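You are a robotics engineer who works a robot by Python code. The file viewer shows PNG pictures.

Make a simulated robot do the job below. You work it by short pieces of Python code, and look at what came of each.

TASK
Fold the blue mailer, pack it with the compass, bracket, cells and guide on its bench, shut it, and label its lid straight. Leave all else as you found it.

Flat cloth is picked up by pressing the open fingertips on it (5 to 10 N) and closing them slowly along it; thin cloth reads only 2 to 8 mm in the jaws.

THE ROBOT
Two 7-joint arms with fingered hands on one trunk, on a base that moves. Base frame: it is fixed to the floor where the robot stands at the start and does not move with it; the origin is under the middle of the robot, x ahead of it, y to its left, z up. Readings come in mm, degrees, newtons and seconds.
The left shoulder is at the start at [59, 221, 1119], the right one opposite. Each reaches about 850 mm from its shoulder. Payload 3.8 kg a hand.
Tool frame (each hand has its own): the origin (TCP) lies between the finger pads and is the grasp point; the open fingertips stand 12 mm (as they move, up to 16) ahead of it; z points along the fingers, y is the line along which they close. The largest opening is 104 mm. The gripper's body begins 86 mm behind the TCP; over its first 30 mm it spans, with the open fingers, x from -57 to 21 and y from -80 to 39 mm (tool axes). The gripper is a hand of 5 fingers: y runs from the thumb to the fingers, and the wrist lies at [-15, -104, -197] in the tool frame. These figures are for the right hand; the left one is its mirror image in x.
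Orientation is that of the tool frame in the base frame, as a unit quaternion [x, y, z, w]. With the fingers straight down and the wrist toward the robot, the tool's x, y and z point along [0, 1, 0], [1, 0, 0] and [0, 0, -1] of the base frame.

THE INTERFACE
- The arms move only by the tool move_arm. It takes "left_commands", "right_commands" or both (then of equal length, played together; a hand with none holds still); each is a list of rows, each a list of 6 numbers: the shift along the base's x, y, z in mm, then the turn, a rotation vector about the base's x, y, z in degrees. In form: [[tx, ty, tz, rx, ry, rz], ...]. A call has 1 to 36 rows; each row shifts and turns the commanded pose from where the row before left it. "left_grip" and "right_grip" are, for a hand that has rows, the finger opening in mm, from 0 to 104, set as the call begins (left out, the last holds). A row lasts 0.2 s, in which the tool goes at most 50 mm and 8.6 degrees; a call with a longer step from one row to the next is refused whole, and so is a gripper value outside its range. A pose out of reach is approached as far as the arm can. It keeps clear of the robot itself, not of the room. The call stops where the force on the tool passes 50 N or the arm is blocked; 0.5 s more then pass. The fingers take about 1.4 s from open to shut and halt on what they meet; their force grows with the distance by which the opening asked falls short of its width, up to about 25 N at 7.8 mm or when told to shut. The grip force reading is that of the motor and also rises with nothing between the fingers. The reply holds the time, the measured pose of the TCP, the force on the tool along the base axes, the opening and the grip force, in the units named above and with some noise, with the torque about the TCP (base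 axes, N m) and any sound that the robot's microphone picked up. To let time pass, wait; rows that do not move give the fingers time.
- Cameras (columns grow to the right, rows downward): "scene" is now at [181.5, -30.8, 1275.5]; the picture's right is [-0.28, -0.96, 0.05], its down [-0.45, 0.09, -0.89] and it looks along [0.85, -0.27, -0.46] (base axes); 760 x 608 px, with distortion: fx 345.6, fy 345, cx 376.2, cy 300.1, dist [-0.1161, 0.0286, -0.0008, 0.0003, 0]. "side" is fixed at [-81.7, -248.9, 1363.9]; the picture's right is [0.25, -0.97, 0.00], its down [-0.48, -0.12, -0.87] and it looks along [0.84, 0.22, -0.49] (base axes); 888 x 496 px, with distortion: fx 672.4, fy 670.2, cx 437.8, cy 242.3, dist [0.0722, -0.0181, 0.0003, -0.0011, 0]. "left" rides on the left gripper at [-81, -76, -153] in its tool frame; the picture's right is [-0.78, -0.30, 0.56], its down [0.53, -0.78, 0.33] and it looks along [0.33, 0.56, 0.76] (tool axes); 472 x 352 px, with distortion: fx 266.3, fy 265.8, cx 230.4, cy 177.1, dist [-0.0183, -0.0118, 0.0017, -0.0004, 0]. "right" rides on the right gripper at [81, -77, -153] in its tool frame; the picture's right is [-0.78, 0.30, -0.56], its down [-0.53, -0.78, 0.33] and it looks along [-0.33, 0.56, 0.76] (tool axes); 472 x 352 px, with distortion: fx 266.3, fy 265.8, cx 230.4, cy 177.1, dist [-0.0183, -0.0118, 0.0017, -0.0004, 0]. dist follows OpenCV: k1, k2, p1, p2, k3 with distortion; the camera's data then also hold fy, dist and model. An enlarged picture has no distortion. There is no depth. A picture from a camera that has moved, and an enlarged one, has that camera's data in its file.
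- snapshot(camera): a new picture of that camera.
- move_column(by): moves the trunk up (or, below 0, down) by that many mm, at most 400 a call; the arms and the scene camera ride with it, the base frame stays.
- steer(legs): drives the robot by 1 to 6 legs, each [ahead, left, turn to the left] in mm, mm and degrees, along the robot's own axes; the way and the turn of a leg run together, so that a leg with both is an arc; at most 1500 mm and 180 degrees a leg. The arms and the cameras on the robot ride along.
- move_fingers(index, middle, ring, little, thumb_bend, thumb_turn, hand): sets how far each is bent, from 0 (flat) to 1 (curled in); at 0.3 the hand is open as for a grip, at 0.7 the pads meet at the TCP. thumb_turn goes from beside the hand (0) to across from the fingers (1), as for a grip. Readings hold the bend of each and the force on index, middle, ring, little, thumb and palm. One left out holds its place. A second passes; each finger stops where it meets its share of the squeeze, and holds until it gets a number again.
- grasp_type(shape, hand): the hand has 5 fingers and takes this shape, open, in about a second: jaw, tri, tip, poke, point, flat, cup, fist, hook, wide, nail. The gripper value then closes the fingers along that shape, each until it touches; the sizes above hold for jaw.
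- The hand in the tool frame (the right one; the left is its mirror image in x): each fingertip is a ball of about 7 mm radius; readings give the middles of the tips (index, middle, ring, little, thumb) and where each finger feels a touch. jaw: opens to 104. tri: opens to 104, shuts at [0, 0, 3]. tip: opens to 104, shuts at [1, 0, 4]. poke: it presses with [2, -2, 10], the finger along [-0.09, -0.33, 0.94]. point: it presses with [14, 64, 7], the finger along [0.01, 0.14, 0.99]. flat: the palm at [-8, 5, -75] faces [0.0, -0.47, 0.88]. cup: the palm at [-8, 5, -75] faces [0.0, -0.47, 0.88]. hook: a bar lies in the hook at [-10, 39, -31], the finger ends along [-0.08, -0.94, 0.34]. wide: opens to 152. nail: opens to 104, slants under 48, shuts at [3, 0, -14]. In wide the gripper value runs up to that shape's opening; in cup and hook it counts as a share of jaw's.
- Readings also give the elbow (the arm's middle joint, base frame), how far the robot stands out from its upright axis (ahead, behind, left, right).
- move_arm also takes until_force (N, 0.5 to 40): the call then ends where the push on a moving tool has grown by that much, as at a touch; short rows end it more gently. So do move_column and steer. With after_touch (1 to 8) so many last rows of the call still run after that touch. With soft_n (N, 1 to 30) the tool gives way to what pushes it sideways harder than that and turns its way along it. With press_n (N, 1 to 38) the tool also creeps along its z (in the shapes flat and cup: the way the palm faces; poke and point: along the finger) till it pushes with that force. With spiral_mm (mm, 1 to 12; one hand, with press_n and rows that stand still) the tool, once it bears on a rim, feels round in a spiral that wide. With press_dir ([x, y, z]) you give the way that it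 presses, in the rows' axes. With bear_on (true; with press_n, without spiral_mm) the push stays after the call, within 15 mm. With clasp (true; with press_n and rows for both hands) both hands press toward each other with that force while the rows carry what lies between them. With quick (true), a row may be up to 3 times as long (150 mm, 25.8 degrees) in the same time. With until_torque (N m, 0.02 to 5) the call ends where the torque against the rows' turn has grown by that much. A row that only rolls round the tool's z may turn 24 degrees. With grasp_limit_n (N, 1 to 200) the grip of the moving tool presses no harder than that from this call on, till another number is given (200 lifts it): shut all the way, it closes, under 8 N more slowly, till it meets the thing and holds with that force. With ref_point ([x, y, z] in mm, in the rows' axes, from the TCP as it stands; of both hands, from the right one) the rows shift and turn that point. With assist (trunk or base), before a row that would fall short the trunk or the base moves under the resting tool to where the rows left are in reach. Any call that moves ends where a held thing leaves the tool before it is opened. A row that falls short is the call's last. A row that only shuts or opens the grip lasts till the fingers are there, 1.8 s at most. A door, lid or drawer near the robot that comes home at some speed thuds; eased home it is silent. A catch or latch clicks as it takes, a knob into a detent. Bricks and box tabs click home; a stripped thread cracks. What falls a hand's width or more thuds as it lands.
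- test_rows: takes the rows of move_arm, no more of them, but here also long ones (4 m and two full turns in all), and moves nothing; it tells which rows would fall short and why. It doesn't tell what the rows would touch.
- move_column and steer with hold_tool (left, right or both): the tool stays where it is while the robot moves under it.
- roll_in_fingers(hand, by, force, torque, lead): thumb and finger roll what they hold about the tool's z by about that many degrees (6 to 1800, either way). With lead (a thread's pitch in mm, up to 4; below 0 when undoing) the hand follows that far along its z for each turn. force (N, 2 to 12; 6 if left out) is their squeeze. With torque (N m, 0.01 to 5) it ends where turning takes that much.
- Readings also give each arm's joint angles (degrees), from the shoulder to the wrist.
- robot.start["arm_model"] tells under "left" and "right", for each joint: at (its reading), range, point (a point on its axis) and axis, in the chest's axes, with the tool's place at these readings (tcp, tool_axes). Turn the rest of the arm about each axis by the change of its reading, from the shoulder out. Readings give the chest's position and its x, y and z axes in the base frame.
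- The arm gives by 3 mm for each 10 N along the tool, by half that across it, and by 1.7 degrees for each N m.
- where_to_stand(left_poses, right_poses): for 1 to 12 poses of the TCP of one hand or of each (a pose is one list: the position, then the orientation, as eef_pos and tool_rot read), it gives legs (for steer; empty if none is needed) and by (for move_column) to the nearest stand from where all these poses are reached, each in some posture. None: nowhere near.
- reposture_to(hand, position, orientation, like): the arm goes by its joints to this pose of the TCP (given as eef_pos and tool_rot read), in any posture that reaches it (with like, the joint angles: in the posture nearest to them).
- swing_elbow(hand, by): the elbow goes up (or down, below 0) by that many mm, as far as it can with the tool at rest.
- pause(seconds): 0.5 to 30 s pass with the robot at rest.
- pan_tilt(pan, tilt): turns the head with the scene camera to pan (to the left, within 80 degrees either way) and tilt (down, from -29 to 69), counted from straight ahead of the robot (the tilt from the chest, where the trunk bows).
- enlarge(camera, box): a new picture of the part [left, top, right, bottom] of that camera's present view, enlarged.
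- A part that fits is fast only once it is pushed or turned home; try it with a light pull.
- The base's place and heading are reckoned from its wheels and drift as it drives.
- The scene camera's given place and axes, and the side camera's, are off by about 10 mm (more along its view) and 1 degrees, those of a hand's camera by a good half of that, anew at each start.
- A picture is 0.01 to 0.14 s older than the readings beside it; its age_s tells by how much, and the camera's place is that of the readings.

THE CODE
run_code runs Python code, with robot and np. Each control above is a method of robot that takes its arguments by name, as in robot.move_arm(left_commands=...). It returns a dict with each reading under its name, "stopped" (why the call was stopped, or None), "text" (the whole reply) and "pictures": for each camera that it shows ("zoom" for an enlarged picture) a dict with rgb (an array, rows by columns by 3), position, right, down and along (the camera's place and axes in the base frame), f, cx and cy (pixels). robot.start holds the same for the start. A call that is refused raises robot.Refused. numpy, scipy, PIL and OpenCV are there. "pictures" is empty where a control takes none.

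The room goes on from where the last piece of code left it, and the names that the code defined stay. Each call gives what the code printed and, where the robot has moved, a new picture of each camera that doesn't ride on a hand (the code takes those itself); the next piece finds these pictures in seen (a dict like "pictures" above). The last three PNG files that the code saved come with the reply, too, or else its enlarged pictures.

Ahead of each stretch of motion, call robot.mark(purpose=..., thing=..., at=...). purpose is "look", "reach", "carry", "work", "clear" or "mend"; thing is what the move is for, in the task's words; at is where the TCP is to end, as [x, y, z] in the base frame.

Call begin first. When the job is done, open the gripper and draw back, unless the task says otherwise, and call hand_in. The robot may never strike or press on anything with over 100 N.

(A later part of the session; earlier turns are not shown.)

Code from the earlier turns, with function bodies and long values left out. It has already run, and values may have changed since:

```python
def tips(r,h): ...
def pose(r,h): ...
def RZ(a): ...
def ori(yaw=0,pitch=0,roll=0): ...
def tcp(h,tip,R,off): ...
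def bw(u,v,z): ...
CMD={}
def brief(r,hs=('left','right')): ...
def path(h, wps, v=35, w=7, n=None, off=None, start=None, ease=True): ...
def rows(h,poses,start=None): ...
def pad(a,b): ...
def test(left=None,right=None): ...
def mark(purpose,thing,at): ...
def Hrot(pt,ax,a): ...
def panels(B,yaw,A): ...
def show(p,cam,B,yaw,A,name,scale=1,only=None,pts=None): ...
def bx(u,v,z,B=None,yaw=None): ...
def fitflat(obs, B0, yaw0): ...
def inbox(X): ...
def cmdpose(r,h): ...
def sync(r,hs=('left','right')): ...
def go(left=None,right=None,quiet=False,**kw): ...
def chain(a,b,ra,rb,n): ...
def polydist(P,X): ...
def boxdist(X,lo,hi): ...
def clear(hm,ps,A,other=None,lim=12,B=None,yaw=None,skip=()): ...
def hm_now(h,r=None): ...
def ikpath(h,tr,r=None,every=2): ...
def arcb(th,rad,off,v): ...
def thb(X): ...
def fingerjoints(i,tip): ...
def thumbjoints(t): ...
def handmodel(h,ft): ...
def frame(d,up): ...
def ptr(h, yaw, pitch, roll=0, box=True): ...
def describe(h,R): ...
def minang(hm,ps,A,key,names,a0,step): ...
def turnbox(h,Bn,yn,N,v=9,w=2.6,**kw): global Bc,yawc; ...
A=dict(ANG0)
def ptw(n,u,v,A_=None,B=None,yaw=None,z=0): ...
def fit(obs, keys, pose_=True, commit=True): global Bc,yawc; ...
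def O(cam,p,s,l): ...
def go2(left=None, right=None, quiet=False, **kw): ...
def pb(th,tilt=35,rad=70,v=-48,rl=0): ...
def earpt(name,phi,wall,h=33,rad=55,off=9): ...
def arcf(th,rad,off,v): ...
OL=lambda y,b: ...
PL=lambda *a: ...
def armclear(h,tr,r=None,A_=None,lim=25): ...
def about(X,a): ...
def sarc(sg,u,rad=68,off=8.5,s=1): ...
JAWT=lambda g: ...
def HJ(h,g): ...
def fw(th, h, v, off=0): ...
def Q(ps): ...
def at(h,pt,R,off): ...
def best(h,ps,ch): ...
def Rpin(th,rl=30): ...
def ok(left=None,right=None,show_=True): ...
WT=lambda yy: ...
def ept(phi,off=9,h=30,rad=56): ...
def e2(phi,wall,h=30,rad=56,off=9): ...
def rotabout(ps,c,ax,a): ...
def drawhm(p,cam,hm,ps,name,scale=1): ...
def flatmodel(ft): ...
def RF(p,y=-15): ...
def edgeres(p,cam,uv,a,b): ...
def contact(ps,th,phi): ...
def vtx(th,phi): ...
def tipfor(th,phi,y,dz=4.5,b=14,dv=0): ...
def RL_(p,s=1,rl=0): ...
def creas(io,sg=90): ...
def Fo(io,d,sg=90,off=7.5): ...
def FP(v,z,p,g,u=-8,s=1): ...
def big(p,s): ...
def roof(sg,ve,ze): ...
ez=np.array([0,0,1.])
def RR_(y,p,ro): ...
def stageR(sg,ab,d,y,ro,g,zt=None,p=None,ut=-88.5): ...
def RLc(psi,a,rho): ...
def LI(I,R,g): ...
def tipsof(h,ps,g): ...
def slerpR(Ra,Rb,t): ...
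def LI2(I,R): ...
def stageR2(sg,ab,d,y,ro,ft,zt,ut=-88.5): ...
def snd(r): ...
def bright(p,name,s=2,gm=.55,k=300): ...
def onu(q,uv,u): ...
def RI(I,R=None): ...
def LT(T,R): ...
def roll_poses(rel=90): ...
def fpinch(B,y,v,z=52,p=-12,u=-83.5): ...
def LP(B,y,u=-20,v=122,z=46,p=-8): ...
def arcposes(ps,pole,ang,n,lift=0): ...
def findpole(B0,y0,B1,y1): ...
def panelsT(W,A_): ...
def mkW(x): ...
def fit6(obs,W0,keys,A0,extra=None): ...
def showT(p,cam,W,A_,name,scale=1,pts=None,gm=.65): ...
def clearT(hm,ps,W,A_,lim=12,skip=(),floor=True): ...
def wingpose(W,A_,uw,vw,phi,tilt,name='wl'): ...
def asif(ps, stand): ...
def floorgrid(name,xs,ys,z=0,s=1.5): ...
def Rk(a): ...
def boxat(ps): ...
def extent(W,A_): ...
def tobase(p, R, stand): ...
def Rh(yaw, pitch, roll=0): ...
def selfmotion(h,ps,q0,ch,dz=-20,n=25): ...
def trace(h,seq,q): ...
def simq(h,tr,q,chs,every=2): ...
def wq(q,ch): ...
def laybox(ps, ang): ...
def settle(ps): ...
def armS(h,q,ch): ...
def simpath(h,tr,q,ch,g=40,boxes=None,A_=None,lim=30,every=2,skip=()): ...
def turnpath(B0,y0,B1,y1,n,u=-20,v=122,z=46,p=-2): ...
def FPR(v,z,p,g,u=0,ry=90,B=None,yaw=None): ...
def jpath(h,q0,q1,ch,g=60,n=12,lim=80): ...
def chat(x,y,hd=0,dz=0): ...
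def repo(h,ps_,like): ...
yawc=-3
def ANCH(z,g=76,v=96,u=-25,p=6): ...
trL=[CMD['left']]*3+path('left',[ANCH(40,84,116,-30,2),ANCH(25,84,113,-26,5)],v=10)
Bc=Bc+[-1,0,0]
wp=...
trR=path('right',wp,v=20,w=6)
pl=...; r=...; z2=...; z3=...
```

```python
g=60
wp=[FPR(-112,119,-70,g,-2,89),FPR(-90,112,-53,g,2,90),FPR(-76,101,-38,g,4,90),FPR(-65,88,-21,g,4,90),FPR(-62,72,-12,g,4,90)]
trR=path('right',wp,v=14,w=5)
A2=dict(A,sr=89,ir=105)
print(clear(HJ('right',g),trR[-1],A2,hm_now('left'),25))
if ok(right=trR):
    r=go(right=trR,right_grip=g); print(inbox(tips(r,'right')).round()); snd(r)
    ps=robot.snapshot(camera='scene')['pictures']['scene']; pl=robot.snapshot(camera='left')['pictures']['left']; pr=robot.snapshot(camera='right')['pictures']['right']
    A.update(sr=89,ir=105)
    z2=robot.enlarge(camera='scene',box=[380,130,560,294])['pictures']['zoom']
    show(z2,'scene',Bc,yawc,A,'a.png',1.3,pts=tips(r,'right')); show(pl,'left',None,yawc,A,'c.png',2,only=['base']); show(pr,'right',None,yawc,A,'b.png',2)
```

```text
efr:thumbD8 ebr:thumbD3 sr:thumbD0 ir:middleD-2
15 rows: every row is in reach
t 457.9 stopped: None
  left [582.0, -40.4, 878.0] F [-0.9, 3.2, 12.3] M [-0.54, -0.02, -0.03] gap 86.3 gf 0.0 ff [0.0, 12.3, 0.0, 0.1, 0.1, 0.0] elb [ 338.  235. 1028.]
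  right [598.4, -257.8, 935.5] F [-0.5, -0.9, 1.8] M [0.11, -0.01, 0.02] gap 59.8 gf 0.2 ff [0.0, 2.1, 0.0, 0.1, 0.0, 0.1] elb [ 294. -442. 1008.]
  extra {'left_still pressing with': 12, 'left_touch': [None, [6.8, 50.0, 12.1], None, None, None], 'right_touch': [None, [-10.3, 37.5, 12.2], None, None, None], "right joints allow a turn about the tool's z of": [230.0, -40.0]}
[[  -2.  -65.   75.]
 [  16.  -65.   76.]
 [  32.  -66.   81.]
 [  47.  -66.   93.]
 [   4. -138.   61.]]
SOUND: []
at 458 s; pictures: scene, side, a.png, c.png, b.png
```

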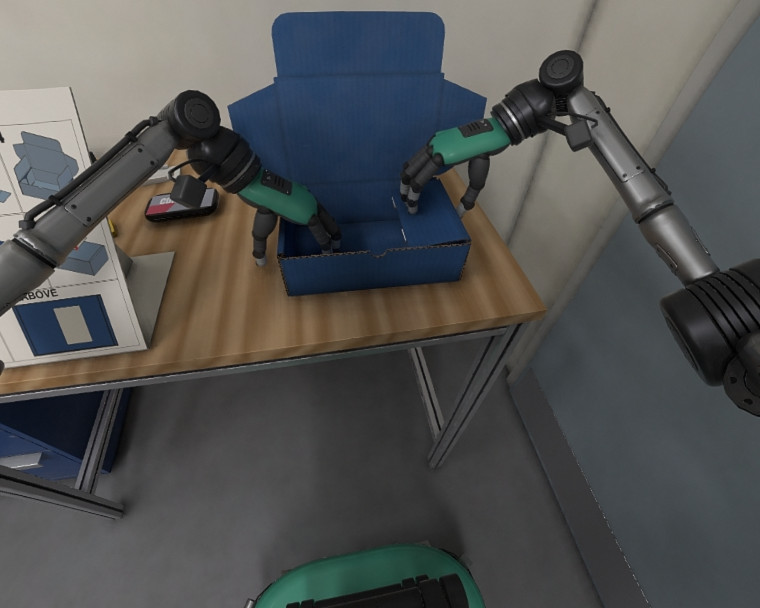

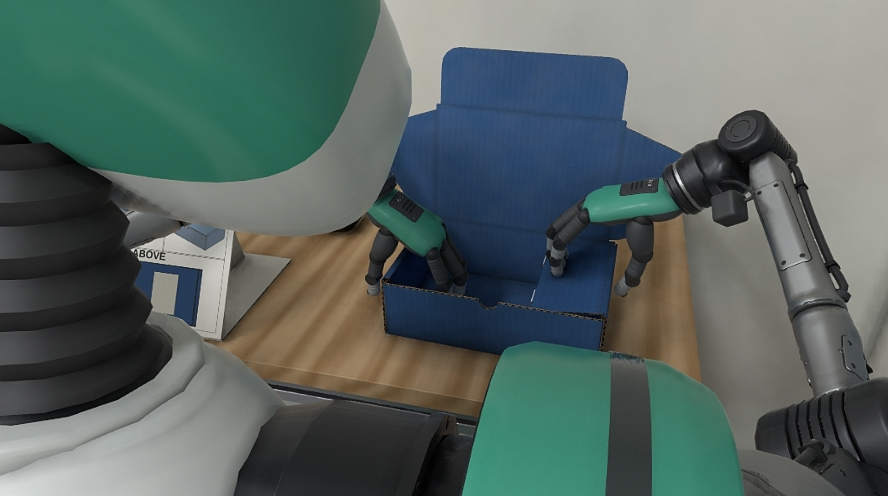

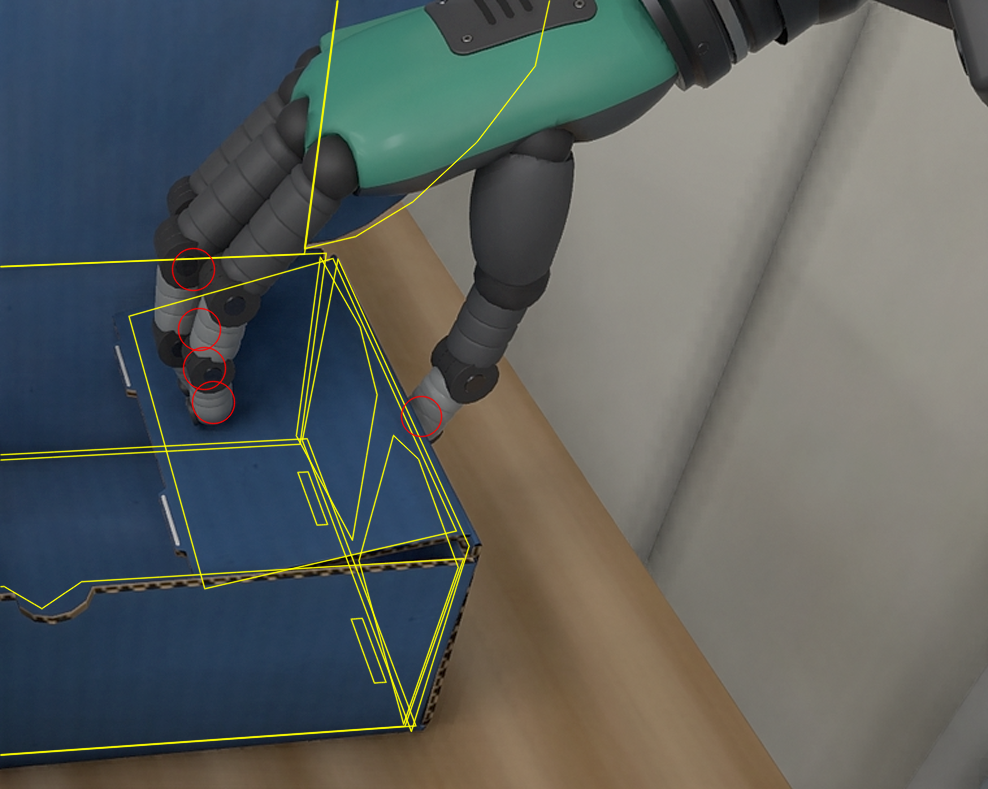

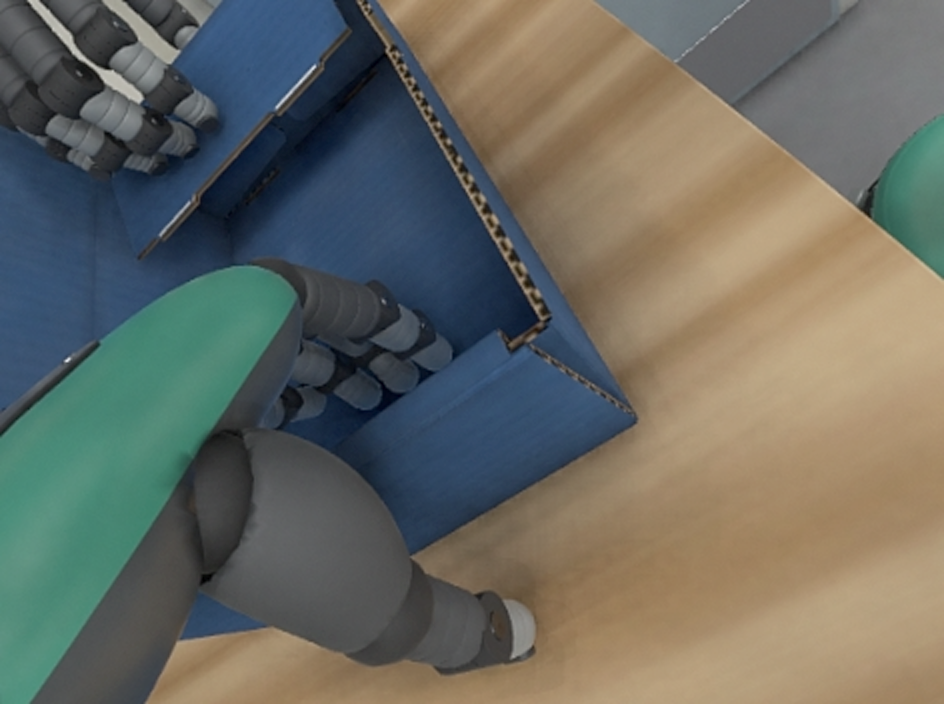

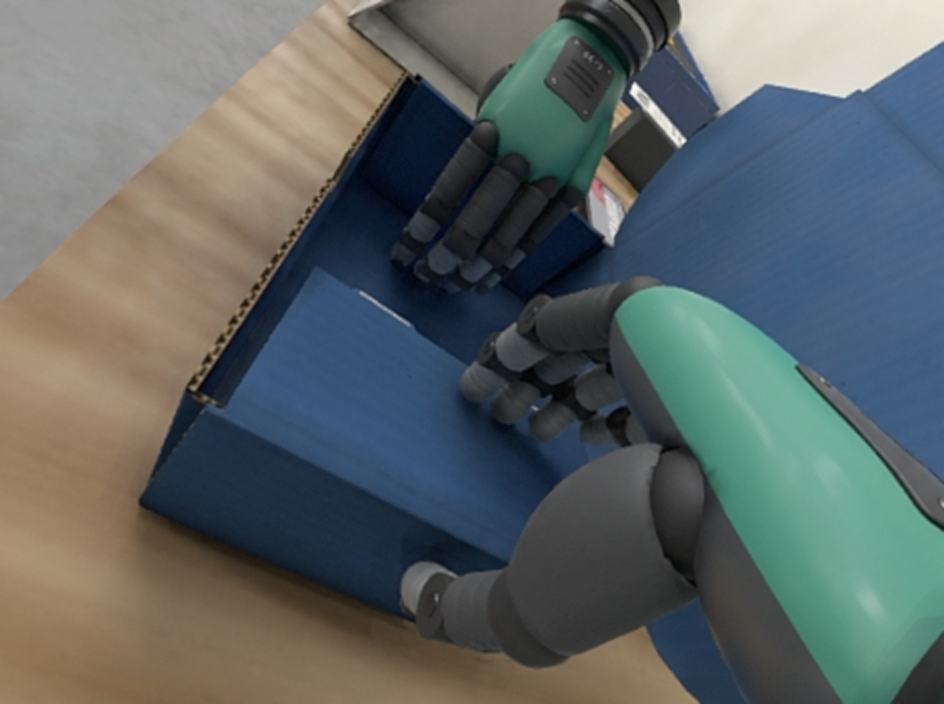

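```python
g=52
wp=[FPR(-66,57,-2,g,4,90),FPR(-71,39,10,g,4,90)]
trR=path('right',wp,v=9,w=4)
print(clear(HJ('right',g),trR[-1],dict(A,ir=135),hm_now('left'),25))
if ok(right=trR):
    r=go(right=trR,right_grip=g,until_force=8); print(inbox(tips(r,'right')).round()); snd(r)
    ps=robot.snapshot(camera='scene')['pictures']['scene']; pl=robot.snapshot(camera='left')['pictures']['left']; pr=robot.snapshot(camera='right')['pictures']['right']
    A.update(sr=89,ir=138)
    z2=robot.enlarge(camera='scene',box=[380,150,540,294])['pictures']['zoom']
    show(z2,'scene',Bc,yawc,A,'a.png',1.3,pts=tips(r,'right')); bright(pl,'c.png',2,.6); bright(pr,'b.png',2,.6)
```

```text
efr:thumbD9 ebr:thumbD4 sr:thumbD1 ir:middleD-3
7 rows: every row is in reach
t 459.9 stopped: None
  left [583.7, -42.2, 878.6] F [-0.9, 3.6, 11.6] M [-0.52, -0.07, -0.05] gap 86.5 gf 0.1 ff [0.1, 11.5, 0.0, 0.0, 0.1, 0.0] elb [ 336.  234. 1024.]
  right [600.1, -258.2, 915.5] F [-0.2, 1.5, 2.5] M [0.05, -0.02, 0.05] gap 48.0 gf 0.9 ff [0.0, 2.1, 0.0, 0.1, 0.6, 0.0] elb [ 310. -426. 1032.]
  extra {'left_still pressing with': 12, 'left_touch': [None, [8.0, 50.9, 11.7], None, None, None], 'right_touch': [None, [-14.6, 30.1, 11.8], None, None, [-0.1, -25.1, 1.5]], "right joints allow a turn about the tool's z of": [130.0, -50.0]}
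[[  -0.  -72.   43.]
 [  18.  -70.   42.]
 [  34.  -76.   47.]
 [  49.  -71.   59.]
 [   6. -134.   55.]]
SOUND: []
at 460 s; pictures: scene, side, a.png, c.png, b.png
```

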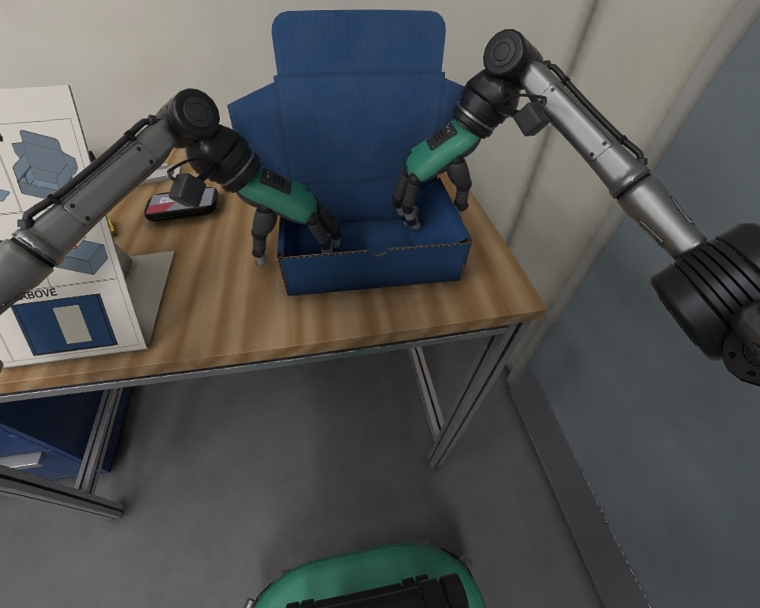

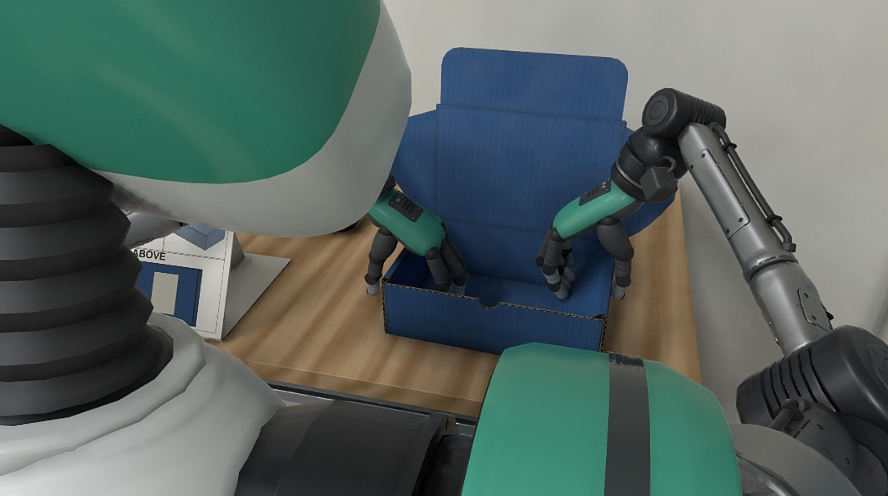

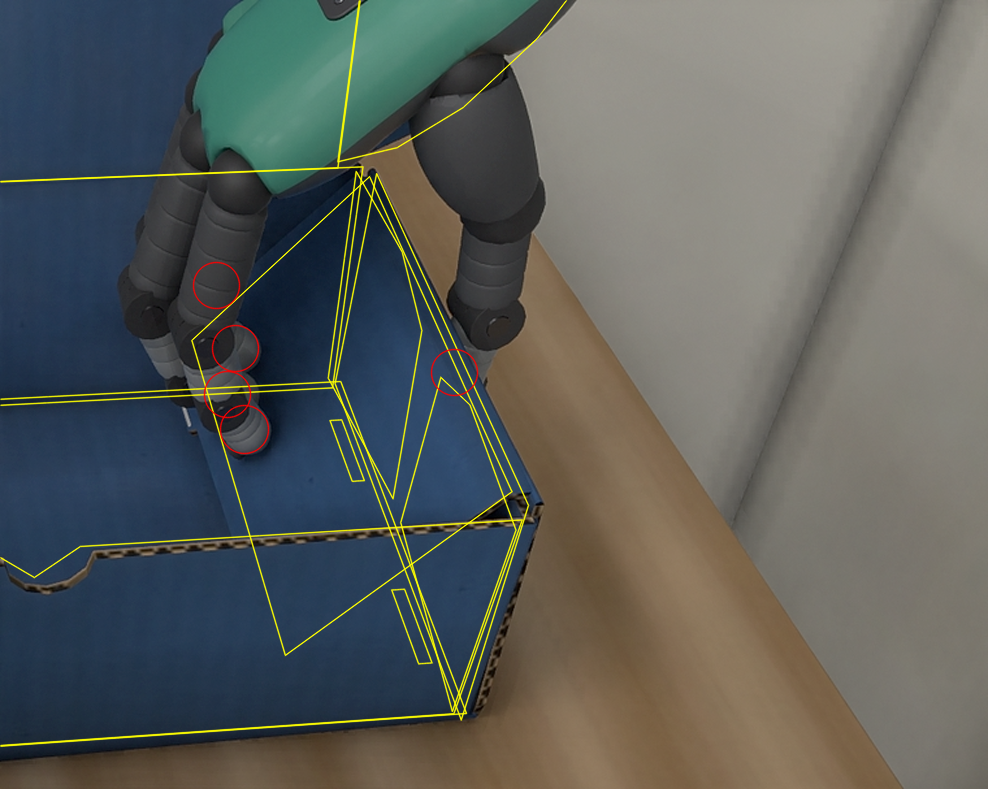

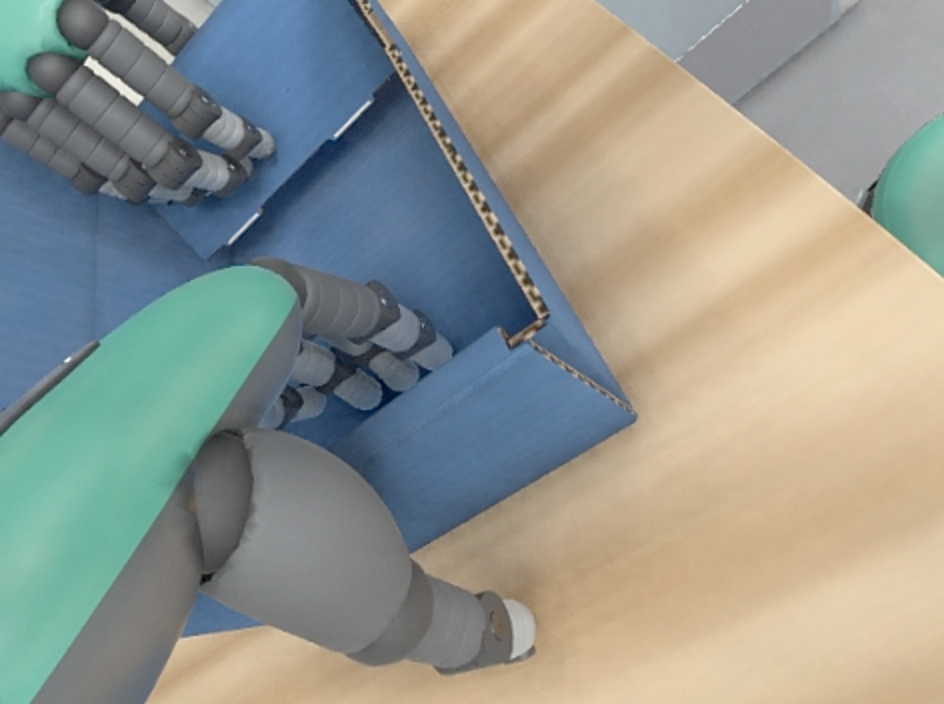

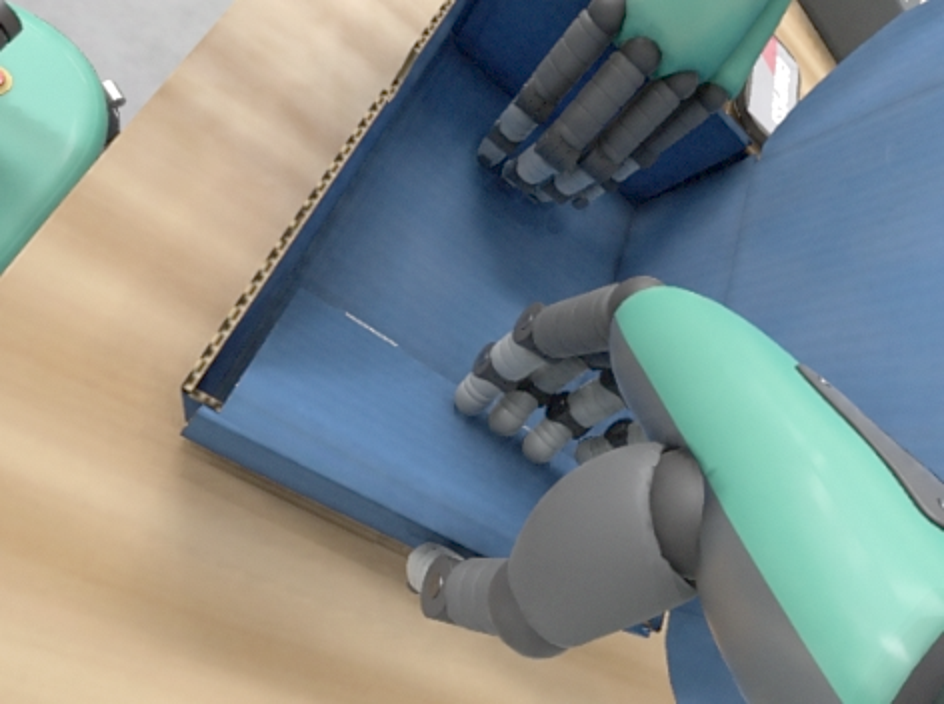

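```python
g=28
trR=path('right',[FPR(-92,18,11,g,4,90)],v=11,w=4,n=3)
print(clear(HJ('right',g),trR[-1],dict(A,ir=160),hm_now('left'),25),inbox(trR[-1][0]))
if ok(right=trR):
    r=go(right=trR,right_grip=g); print(inbox(tips(r,'right')).round()); snd(r)
    pl=robot.snapshot(camera='left')['pictures']['left']; pr=robot.snapshot(camera='right')['pictures']['right']
    A.update(sr=89,ir=160)
    z2=robot.enlarge(camera='scene',box=[380,150,540,294])['pictures']['zoom']
    show(z2,'scene',Bc,yawc,A,'a.png',1.3,pts=tips(r,'right')); bright(pl,'c.png',2,.6); bright(pr,'b.png',2,.6)
```

```text
base:middleD10 efr:thumbD5 ebr:thumbD0 wr:wrist18 sr:thumbD-1 ir:middleD-4 table:middleD13 [   4.  -111.4   28.2]
3 rows: every row is in reach
t 461.1 stopped: None
  left [583.6, -42.6, 878.7] F [0.1, 2.6, 10.9] M [-0.59, -0.07, -0.04] gap 86.5 gf 0.1 ff [0.1, 11.5, 0.0, 0.0, 0.0, 0.0] elb [ 336.  234. 1025.]
  right [598.8, -268.4, 890.1] F [0.0, -0.2, 1.7] M [0.0, -0.02, 0.02] gap 34.0 gf 6.8 ff [1.4, 0.3, 0.2, 0.1, 1.5, 0.0] elb [ 308. -431. 1022.]
  extra {'left_still pressing with': 12, 'left_touch': [None, [7.1, 50.8, 11.1], None, None, None], 'right_touch': [[6.6, 19.3, 6.9], None, None, None, [0.2, -15.2, 0.9]], "right joints allow a turn about the tool's z of": [220.0, -50.0]}
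[[  -0.  -91.   19.]
 [  17.  -90.   19.]
 [  33.  -90.   23.]
 [  48.  -88.   35.]
 [   6. -135.   28.]]
SOUND: []
at 462 s; pictures: scene, side, a.png, c.png, b.png
```

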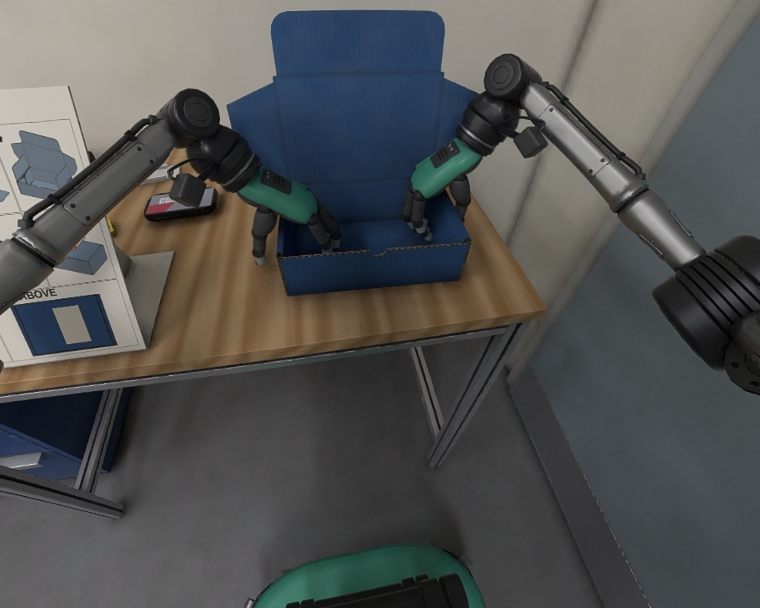

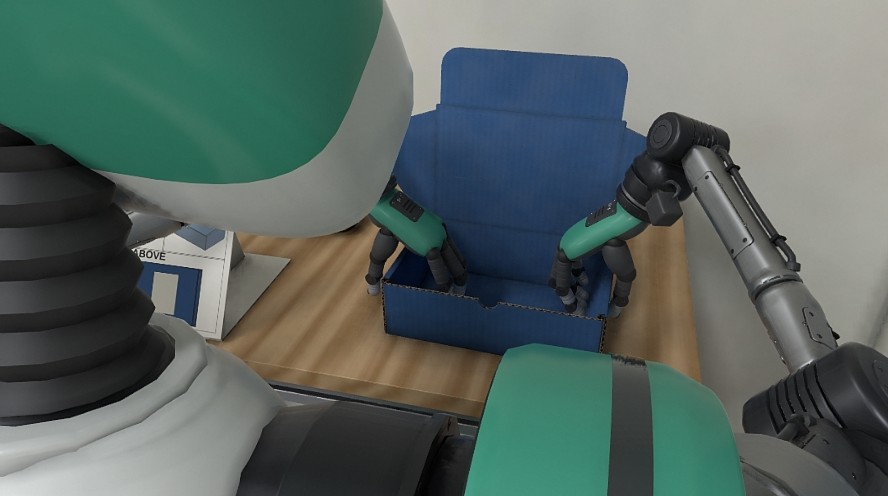

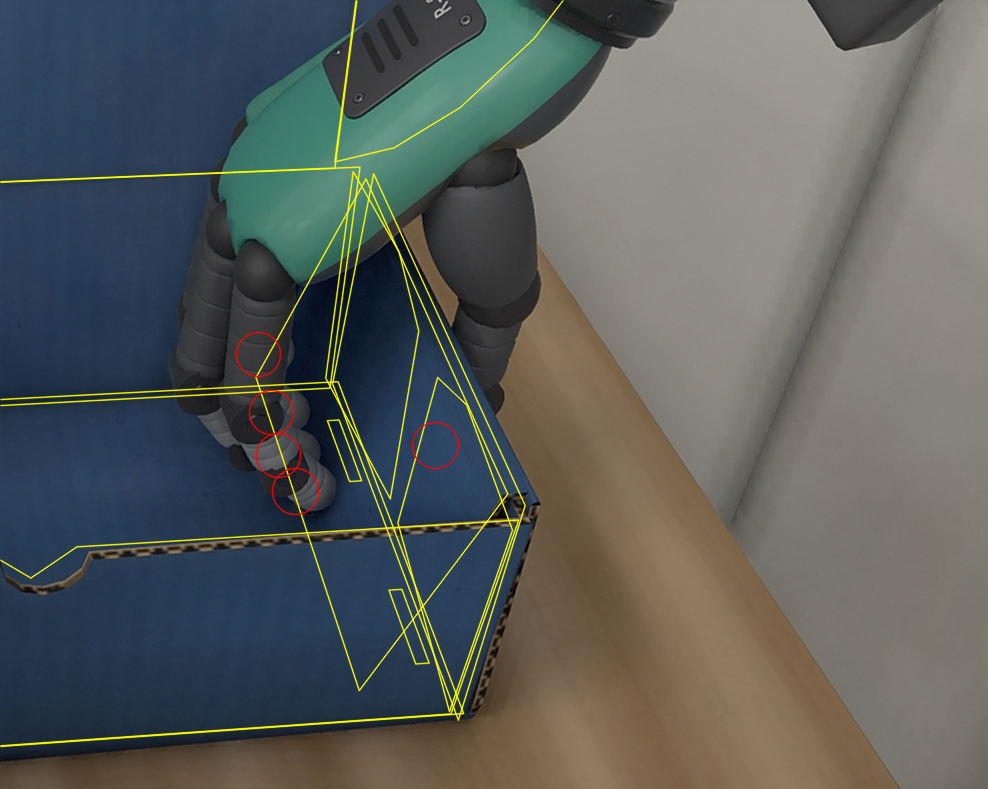

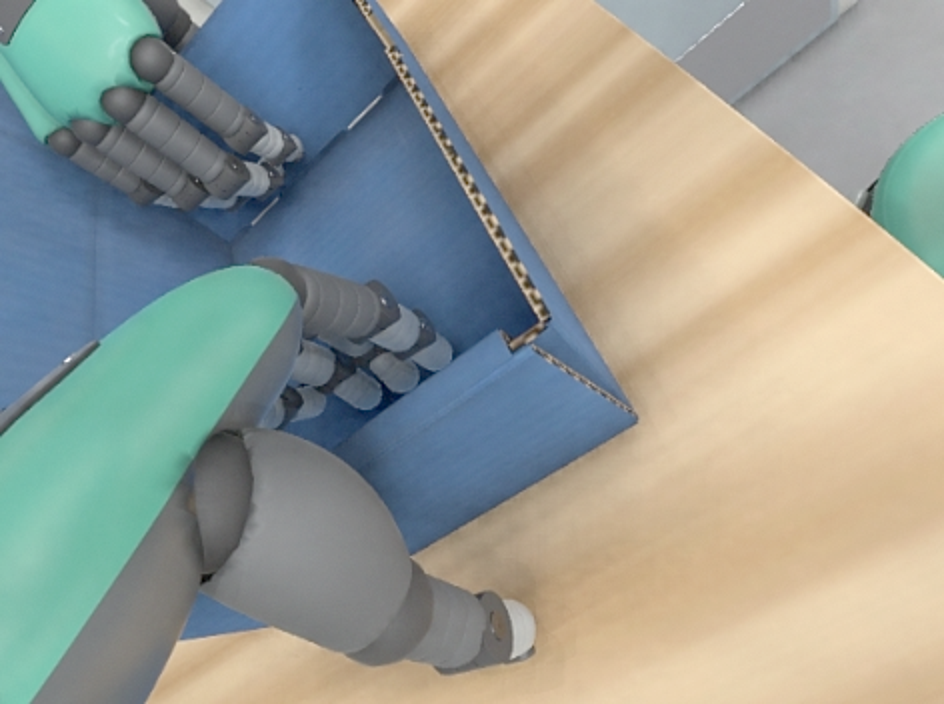

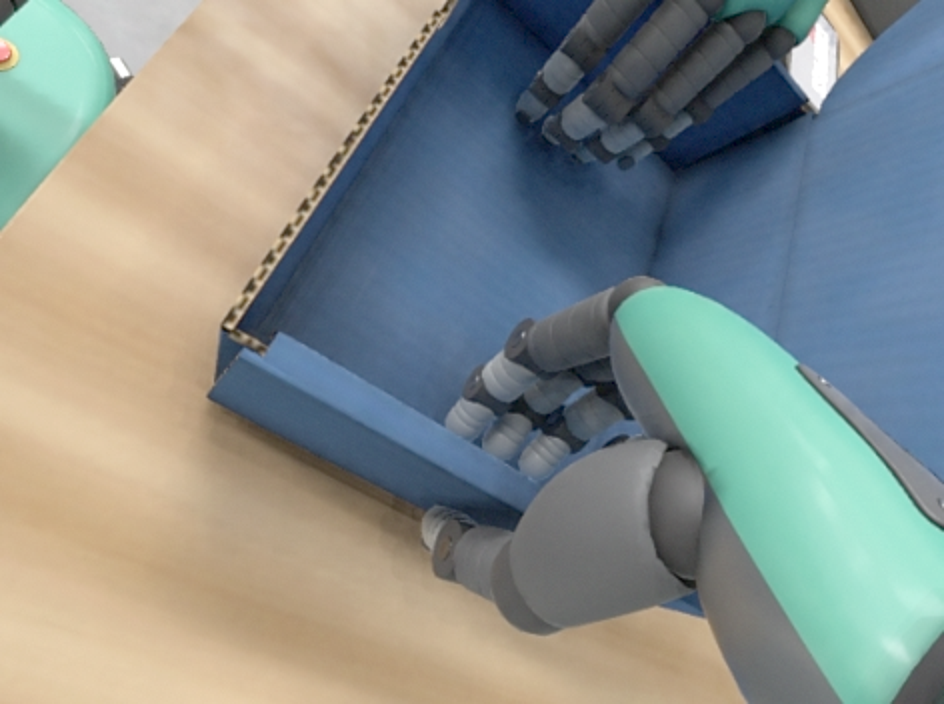

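```python
g=8
trR=path('right',[FPR(-111,14,12,g,4,90)],v=11,w=4,n=2); trR+=[trR[-1]]*4
print(inbox(trR[-1][0]))
r=go(right=trR,right_grip=0); print(inbox(tips(r,'right')).round()); snd(r)
pl=robot.snapshot(camera='left')['pictures']['left']; pr=robot.snapshot(camera='right')['pictures']['right']
A.update(sr=89,ir=178)
z2=robot.enlarge(camera='scene',box=[380,170,520,294])['pictures']['zoom']
bright(z2,'a.png',1.3,.55); z4=robot.enlarge(camera='left',box=[90,0,230,140])['pictures']['zoom']; bright(z4,'c.png',2,.6); bright(pr,'b.png',2,.6)
```

```text
[   4.  -120.9   20.5]
right off by [ 2.8 -3.6  1.6]
t 463.4 stopped: None
  left [582.3, -42.0, 877.0] F [1.4, 2.9, 10.8] M [-0.54, -0.05, 0.06] gap 83.7 gf 0.0 ff [0.0, 11.2, 0.1, 0.0, 0.1, 0.0] elb [ 335.  234. 1024.]
  right [599.4, -280.7, 887.4] F [-0.9, -4.4, 7.4] M [0.02, 0.01, 0.05] gap 14.4 gf 25.4 ff [9.0, 4.0, 0.3, 0.1, 17.3, 0.0] elb [ 301. -438. 1022.]
  extra {'left_mean force': [0.13, 2.64, 11.02], 'left_still pressing with': 12, 'left_touch': [None, [7.3, 50.9, 12.5], None, None, None], 'right_mean force': [-0.1, -1.82, 9.5], 'right_touch': [[6.0, 6.1, 2.5], [-9.7, 7.0, 2.6], [-26.8, 7.2, -0.1], None, [-0.3, -4.4, -0.9]], "right joints allow a turn about the tool's z of": [220.0, -50.0]}
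[[   1. -115.   20.]
 [  19. -114.   20.]
 [  34. -112.   23.]
 [  50. -109.   33.]
 [   7. -134.   25.]]
SOUND: []
at 463 s; pictures: scene, side, a.png, c.png, b.png
```

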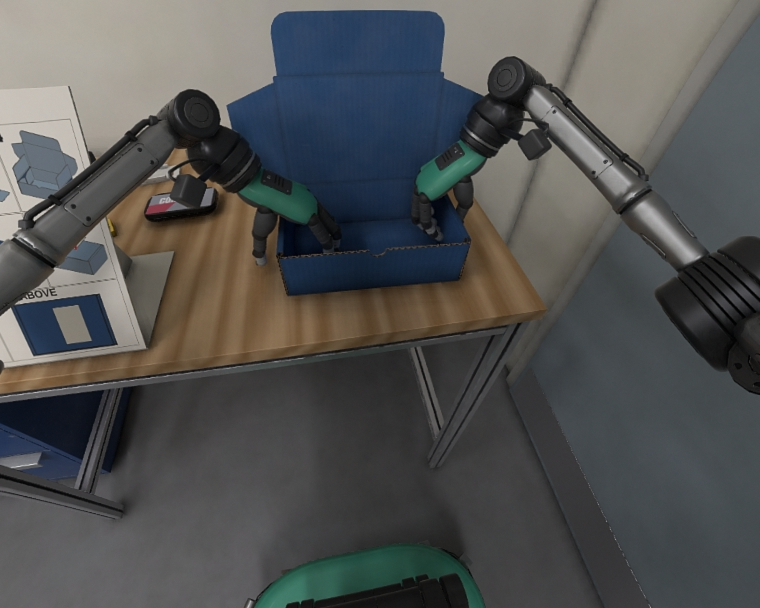

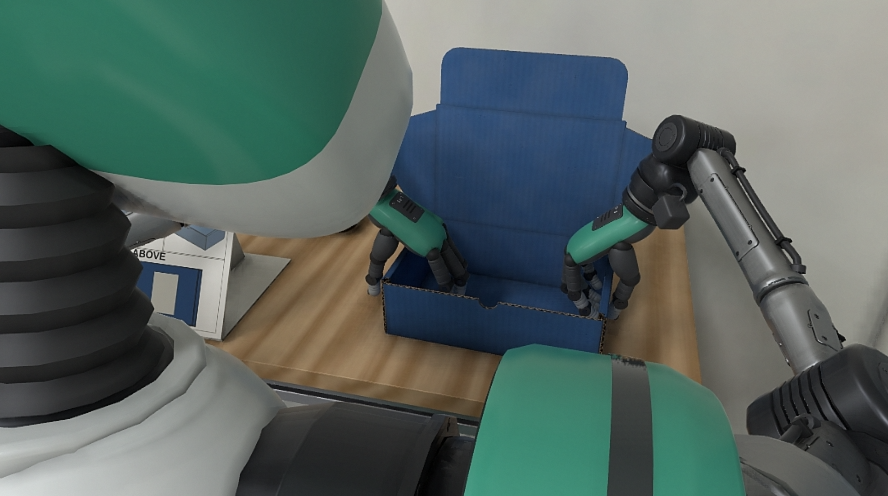

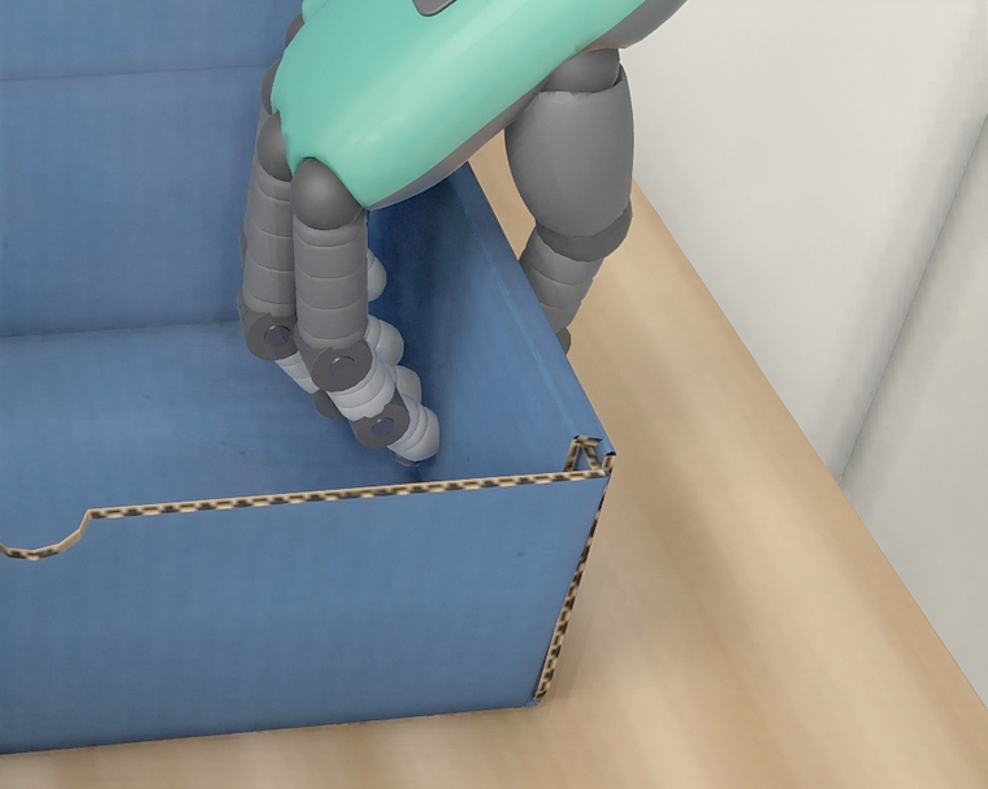

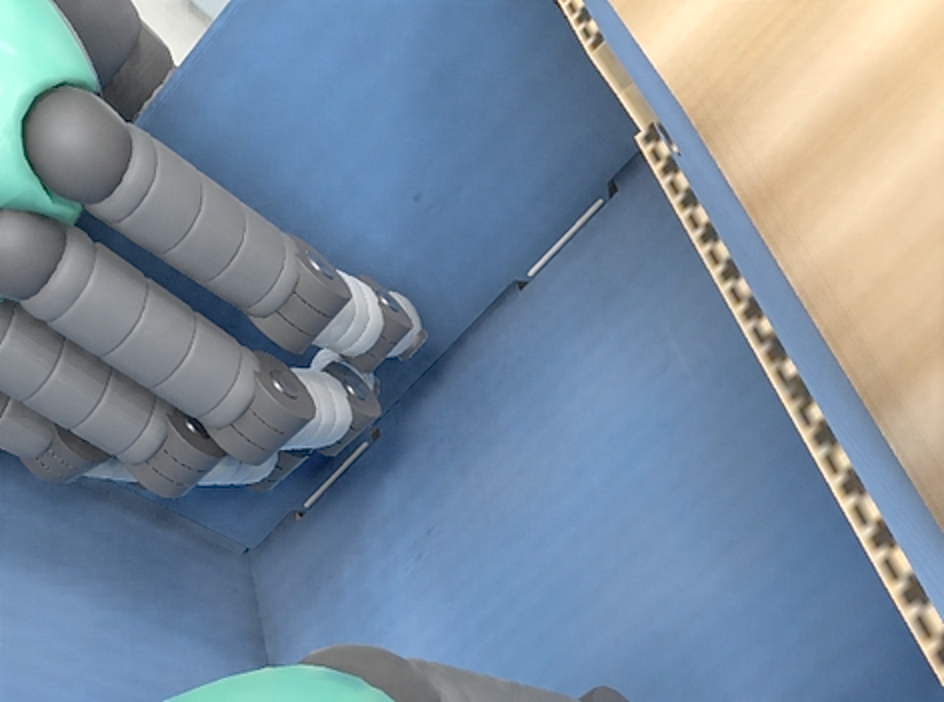

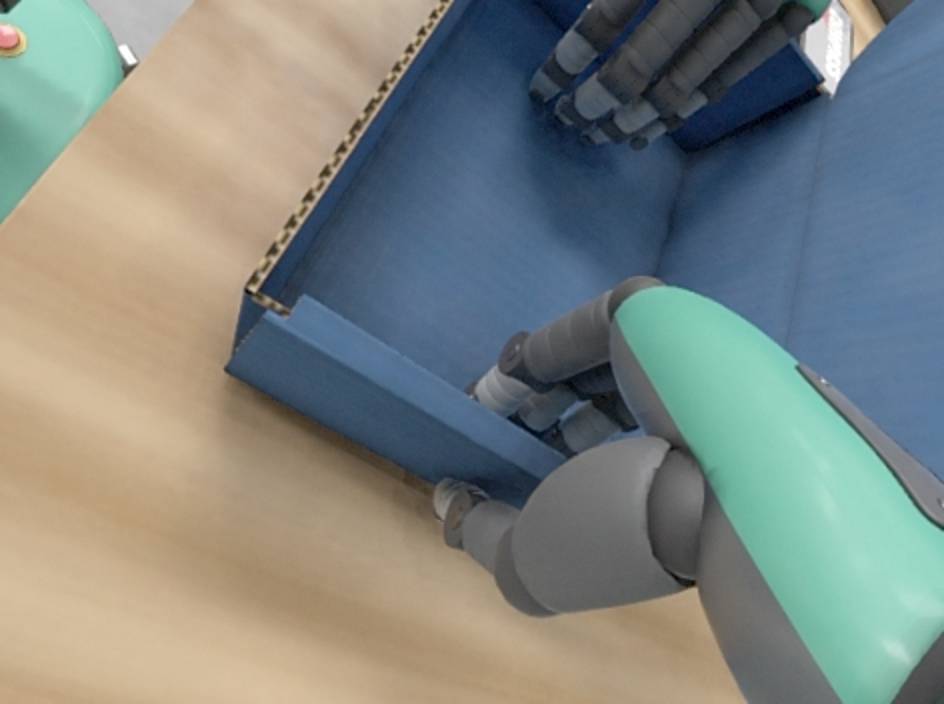

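```python
sync(r); eu=RZ(yawc)@[1,0,0]; ev=RZ(yawc)@[0,1,0]
th=tips(r,'right')[4]
p0=CMD['right']; tr=[]
for k in (1,2,3):
    p,R=rotabout(p0,th,-eu,3*k); tr.append((p-ez*0.7*k,R))
tr+=[tr[-1]]*2
print(inbox(tr[-1][0]+tr[-1][1]@[0,11,3]), clear(hm_now('right')[0],tr[-1],A,hm_now('left'),15))
r=go(right=tr,until_force=14); print(inbox(tips(r,'right')).round()); snd(r)
z4=robot.enlarge(camera='left',box=[90,0,230,140])['pictures']['zoom']; bright(z4,'c.png',2,.6)
```

```text
[   7.1 -115.7   11.7] base:middleD6 efr:indexD3 ebr:thumbD-0 wr:wrist15 sr:thumb-4 ir:indexD-7 table:middleD8
t 464.8 stopped: None
  left [582.1, -41.5, 877.2] F [0.7, 2.6, 10.5] M [-0.54, -0.05, 0.06] gap 84.5 gf 0.1 ff [0.0, 11.4, 0.0, 0.0, 0.0, 0.0] elb [ 335.  234. 1024.]
  right [599.2, -278.9, 885.1] F [-1.4, -3.0, 13.4] M [0.3, 0.0, 0.1] gap 12.4 gf 25.2 ff [12.5, 7.2, 0.3, 0.0, 22.9, 0.0] elb [ 313. -423. 1029.]
  extra {'left_mean force': [1.1, 2.19, 11.07], 'left_still pressing with': 12, 'left_touch': [None, [7.0, 50.3, 12.5], None, None, None], 'right_mean force': [-0.53, -2.84, 13.64], 'right_touch': [[4.5, 5.7, 4.1], [-13.3, 6.9, 7.4], None, None, [-0.9, -6.4, -0.3]], "right joints allow a turn about the tool's z of": [130.0, -50.0]}
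[[   2. -115.   16.]
 [  16. -113.   16.]
 [  34. -112.   19.]
 [  49. -109.   29.]
 [   6. -133.   25.]]
SOUND: []
at 465 s; pictures: scene, side, c.png
```

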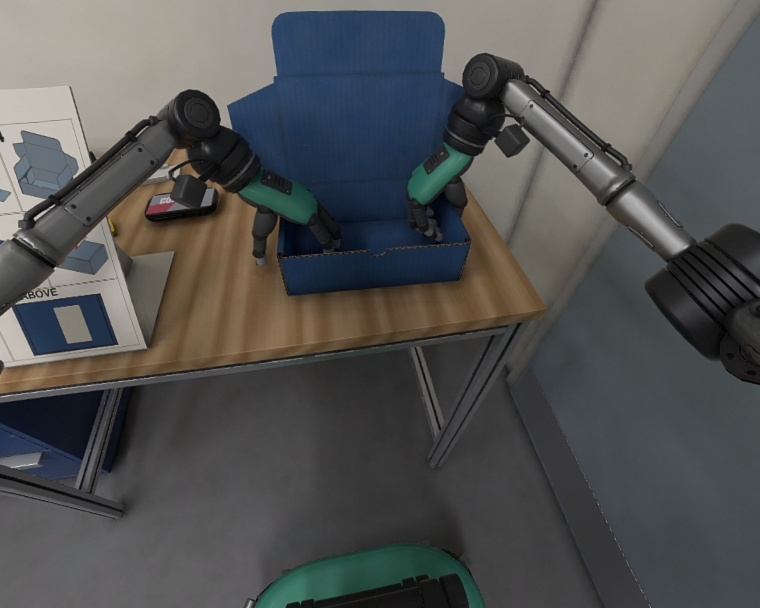

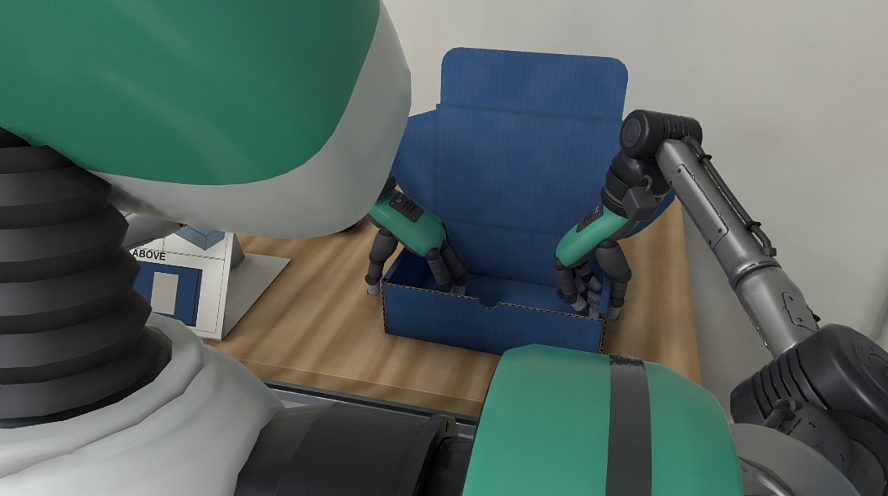

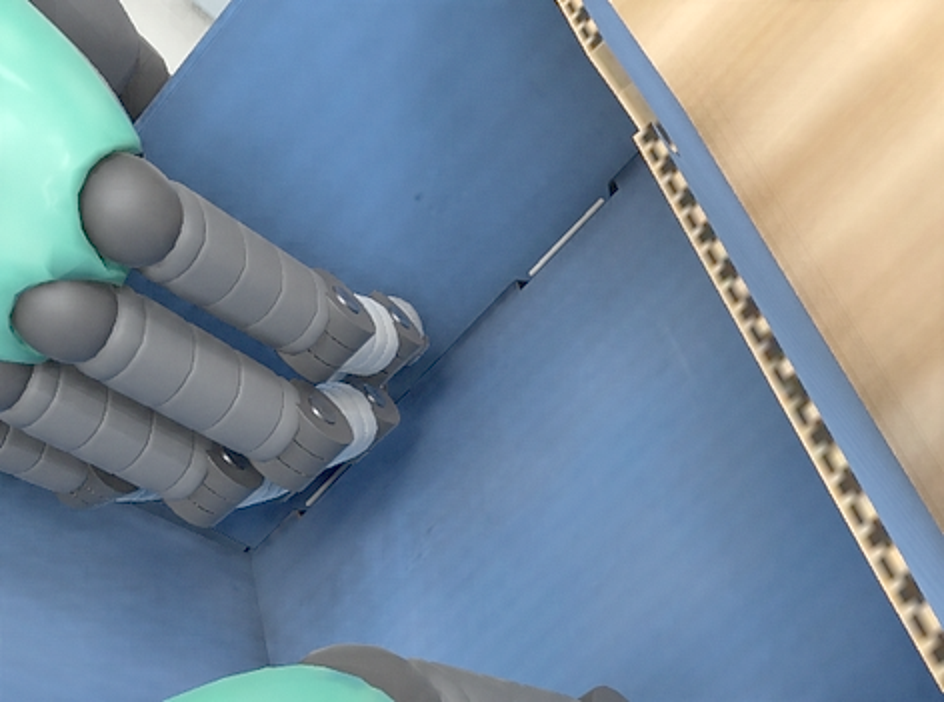

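```python
sync(r); g=32
p0,R0_=pose(r,'right')
wp=[(bx(4,-124,60),ori(yawc+90,14)),(bx(0,-125,102),ori(yawc+90,8)),FPR(-122.5,99,4,g,-3,90)]
trR=[(p0,R0_)]*2+path('right',wp,v=20,w=5,start=(p0,R0_))
A.update(sr=90,ir=180)
for x in trR: print(inbox(x[0]).round(),clear(HJ('right',g),x,A,None,12))
if ok(right=trR):
    r=go2(right=trR,right_grip=g); print(inbox(tips(r,'right')).round()); snd(r)
    z4=robot.enlarge(camera='left',box=[90,0,230,140])['pictures']['zoom']; bright(z4,'c.png',2,.6)
    z2=robot.enlarge(camera='scene',box=[390,160,520,280])['pictures']['zoom']; show(z2,'scene',Bc,yawc,A,'a.png',1.3,pts=tips(r,'right'),only=['sr','ir'])
    z3=robot.enlarge(camera='side',box=[540,200,700,340])['pictures']['zoom']; show(z3,'side',Bc,yawc,A,'b.png',1.3,pts=tips(r,'right'),only=['sr','ir'])
```

```text
[   7. -123.   22.] base:middleD0 ebr:thumb11 sr:thumb2 ir:middleD7 table:middleD3
[   7. -123.   22.] base:middleD0 ebr:thumb11 sr:thumb2 ir:middleD7 table:middleD3
[   6. -123.   30.] base:middleD9 sr:thumb9 ir:middleD7 table:middleD12
[   5. -124.   46.] ir:middleD7
[   4. -124.   64.] ir:middleD7
[   2. -124.   83.] ir:middleD7
[   0. -125.  101.] 
[  -2. -137.  107.] 
[  -3. -145.  107.] 
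9 rows: every row is in reach
right off by [-2.7 -2.  -3.4]
t 467.0 stopped: None
  left [582.5, -41.7, 877.0] F [-1.6, 2.8, 12.2] M [-0.58, -0.06, -0.01] gap 84.4 gf 0.1 ff [0.1, 11.9, 0.1, 0.0, 0.0, 0.1] elb [ 335.  234. 1024.]
  right [585.5, -302.2, 967.1] F [0.0, -1.1, 0.7] M [0.0, 0.0, 0.04] gap 31.9 gf 0.1 ff [0.0, 0.1, 0.1, 0.0, 0.0, 0.0] elb [ 300. -449. 1043.]
  extra {'left_still pressing with': 12, 'left_touch': [None, [8.0, 50.3, 12.3], None, None, None], "right joints allow a turn about the tool's z of": [230.0, -40.0]}
[[ -11. -124.   98.]
 [   4. -125.   98.]
 [  22. -123.  102.]
 [  38. -121.  114.]
 [  -5. -172.  103.]]
SOUND: []
at 467 s; pictures: scene, side, c.png, a.png, b.png
```

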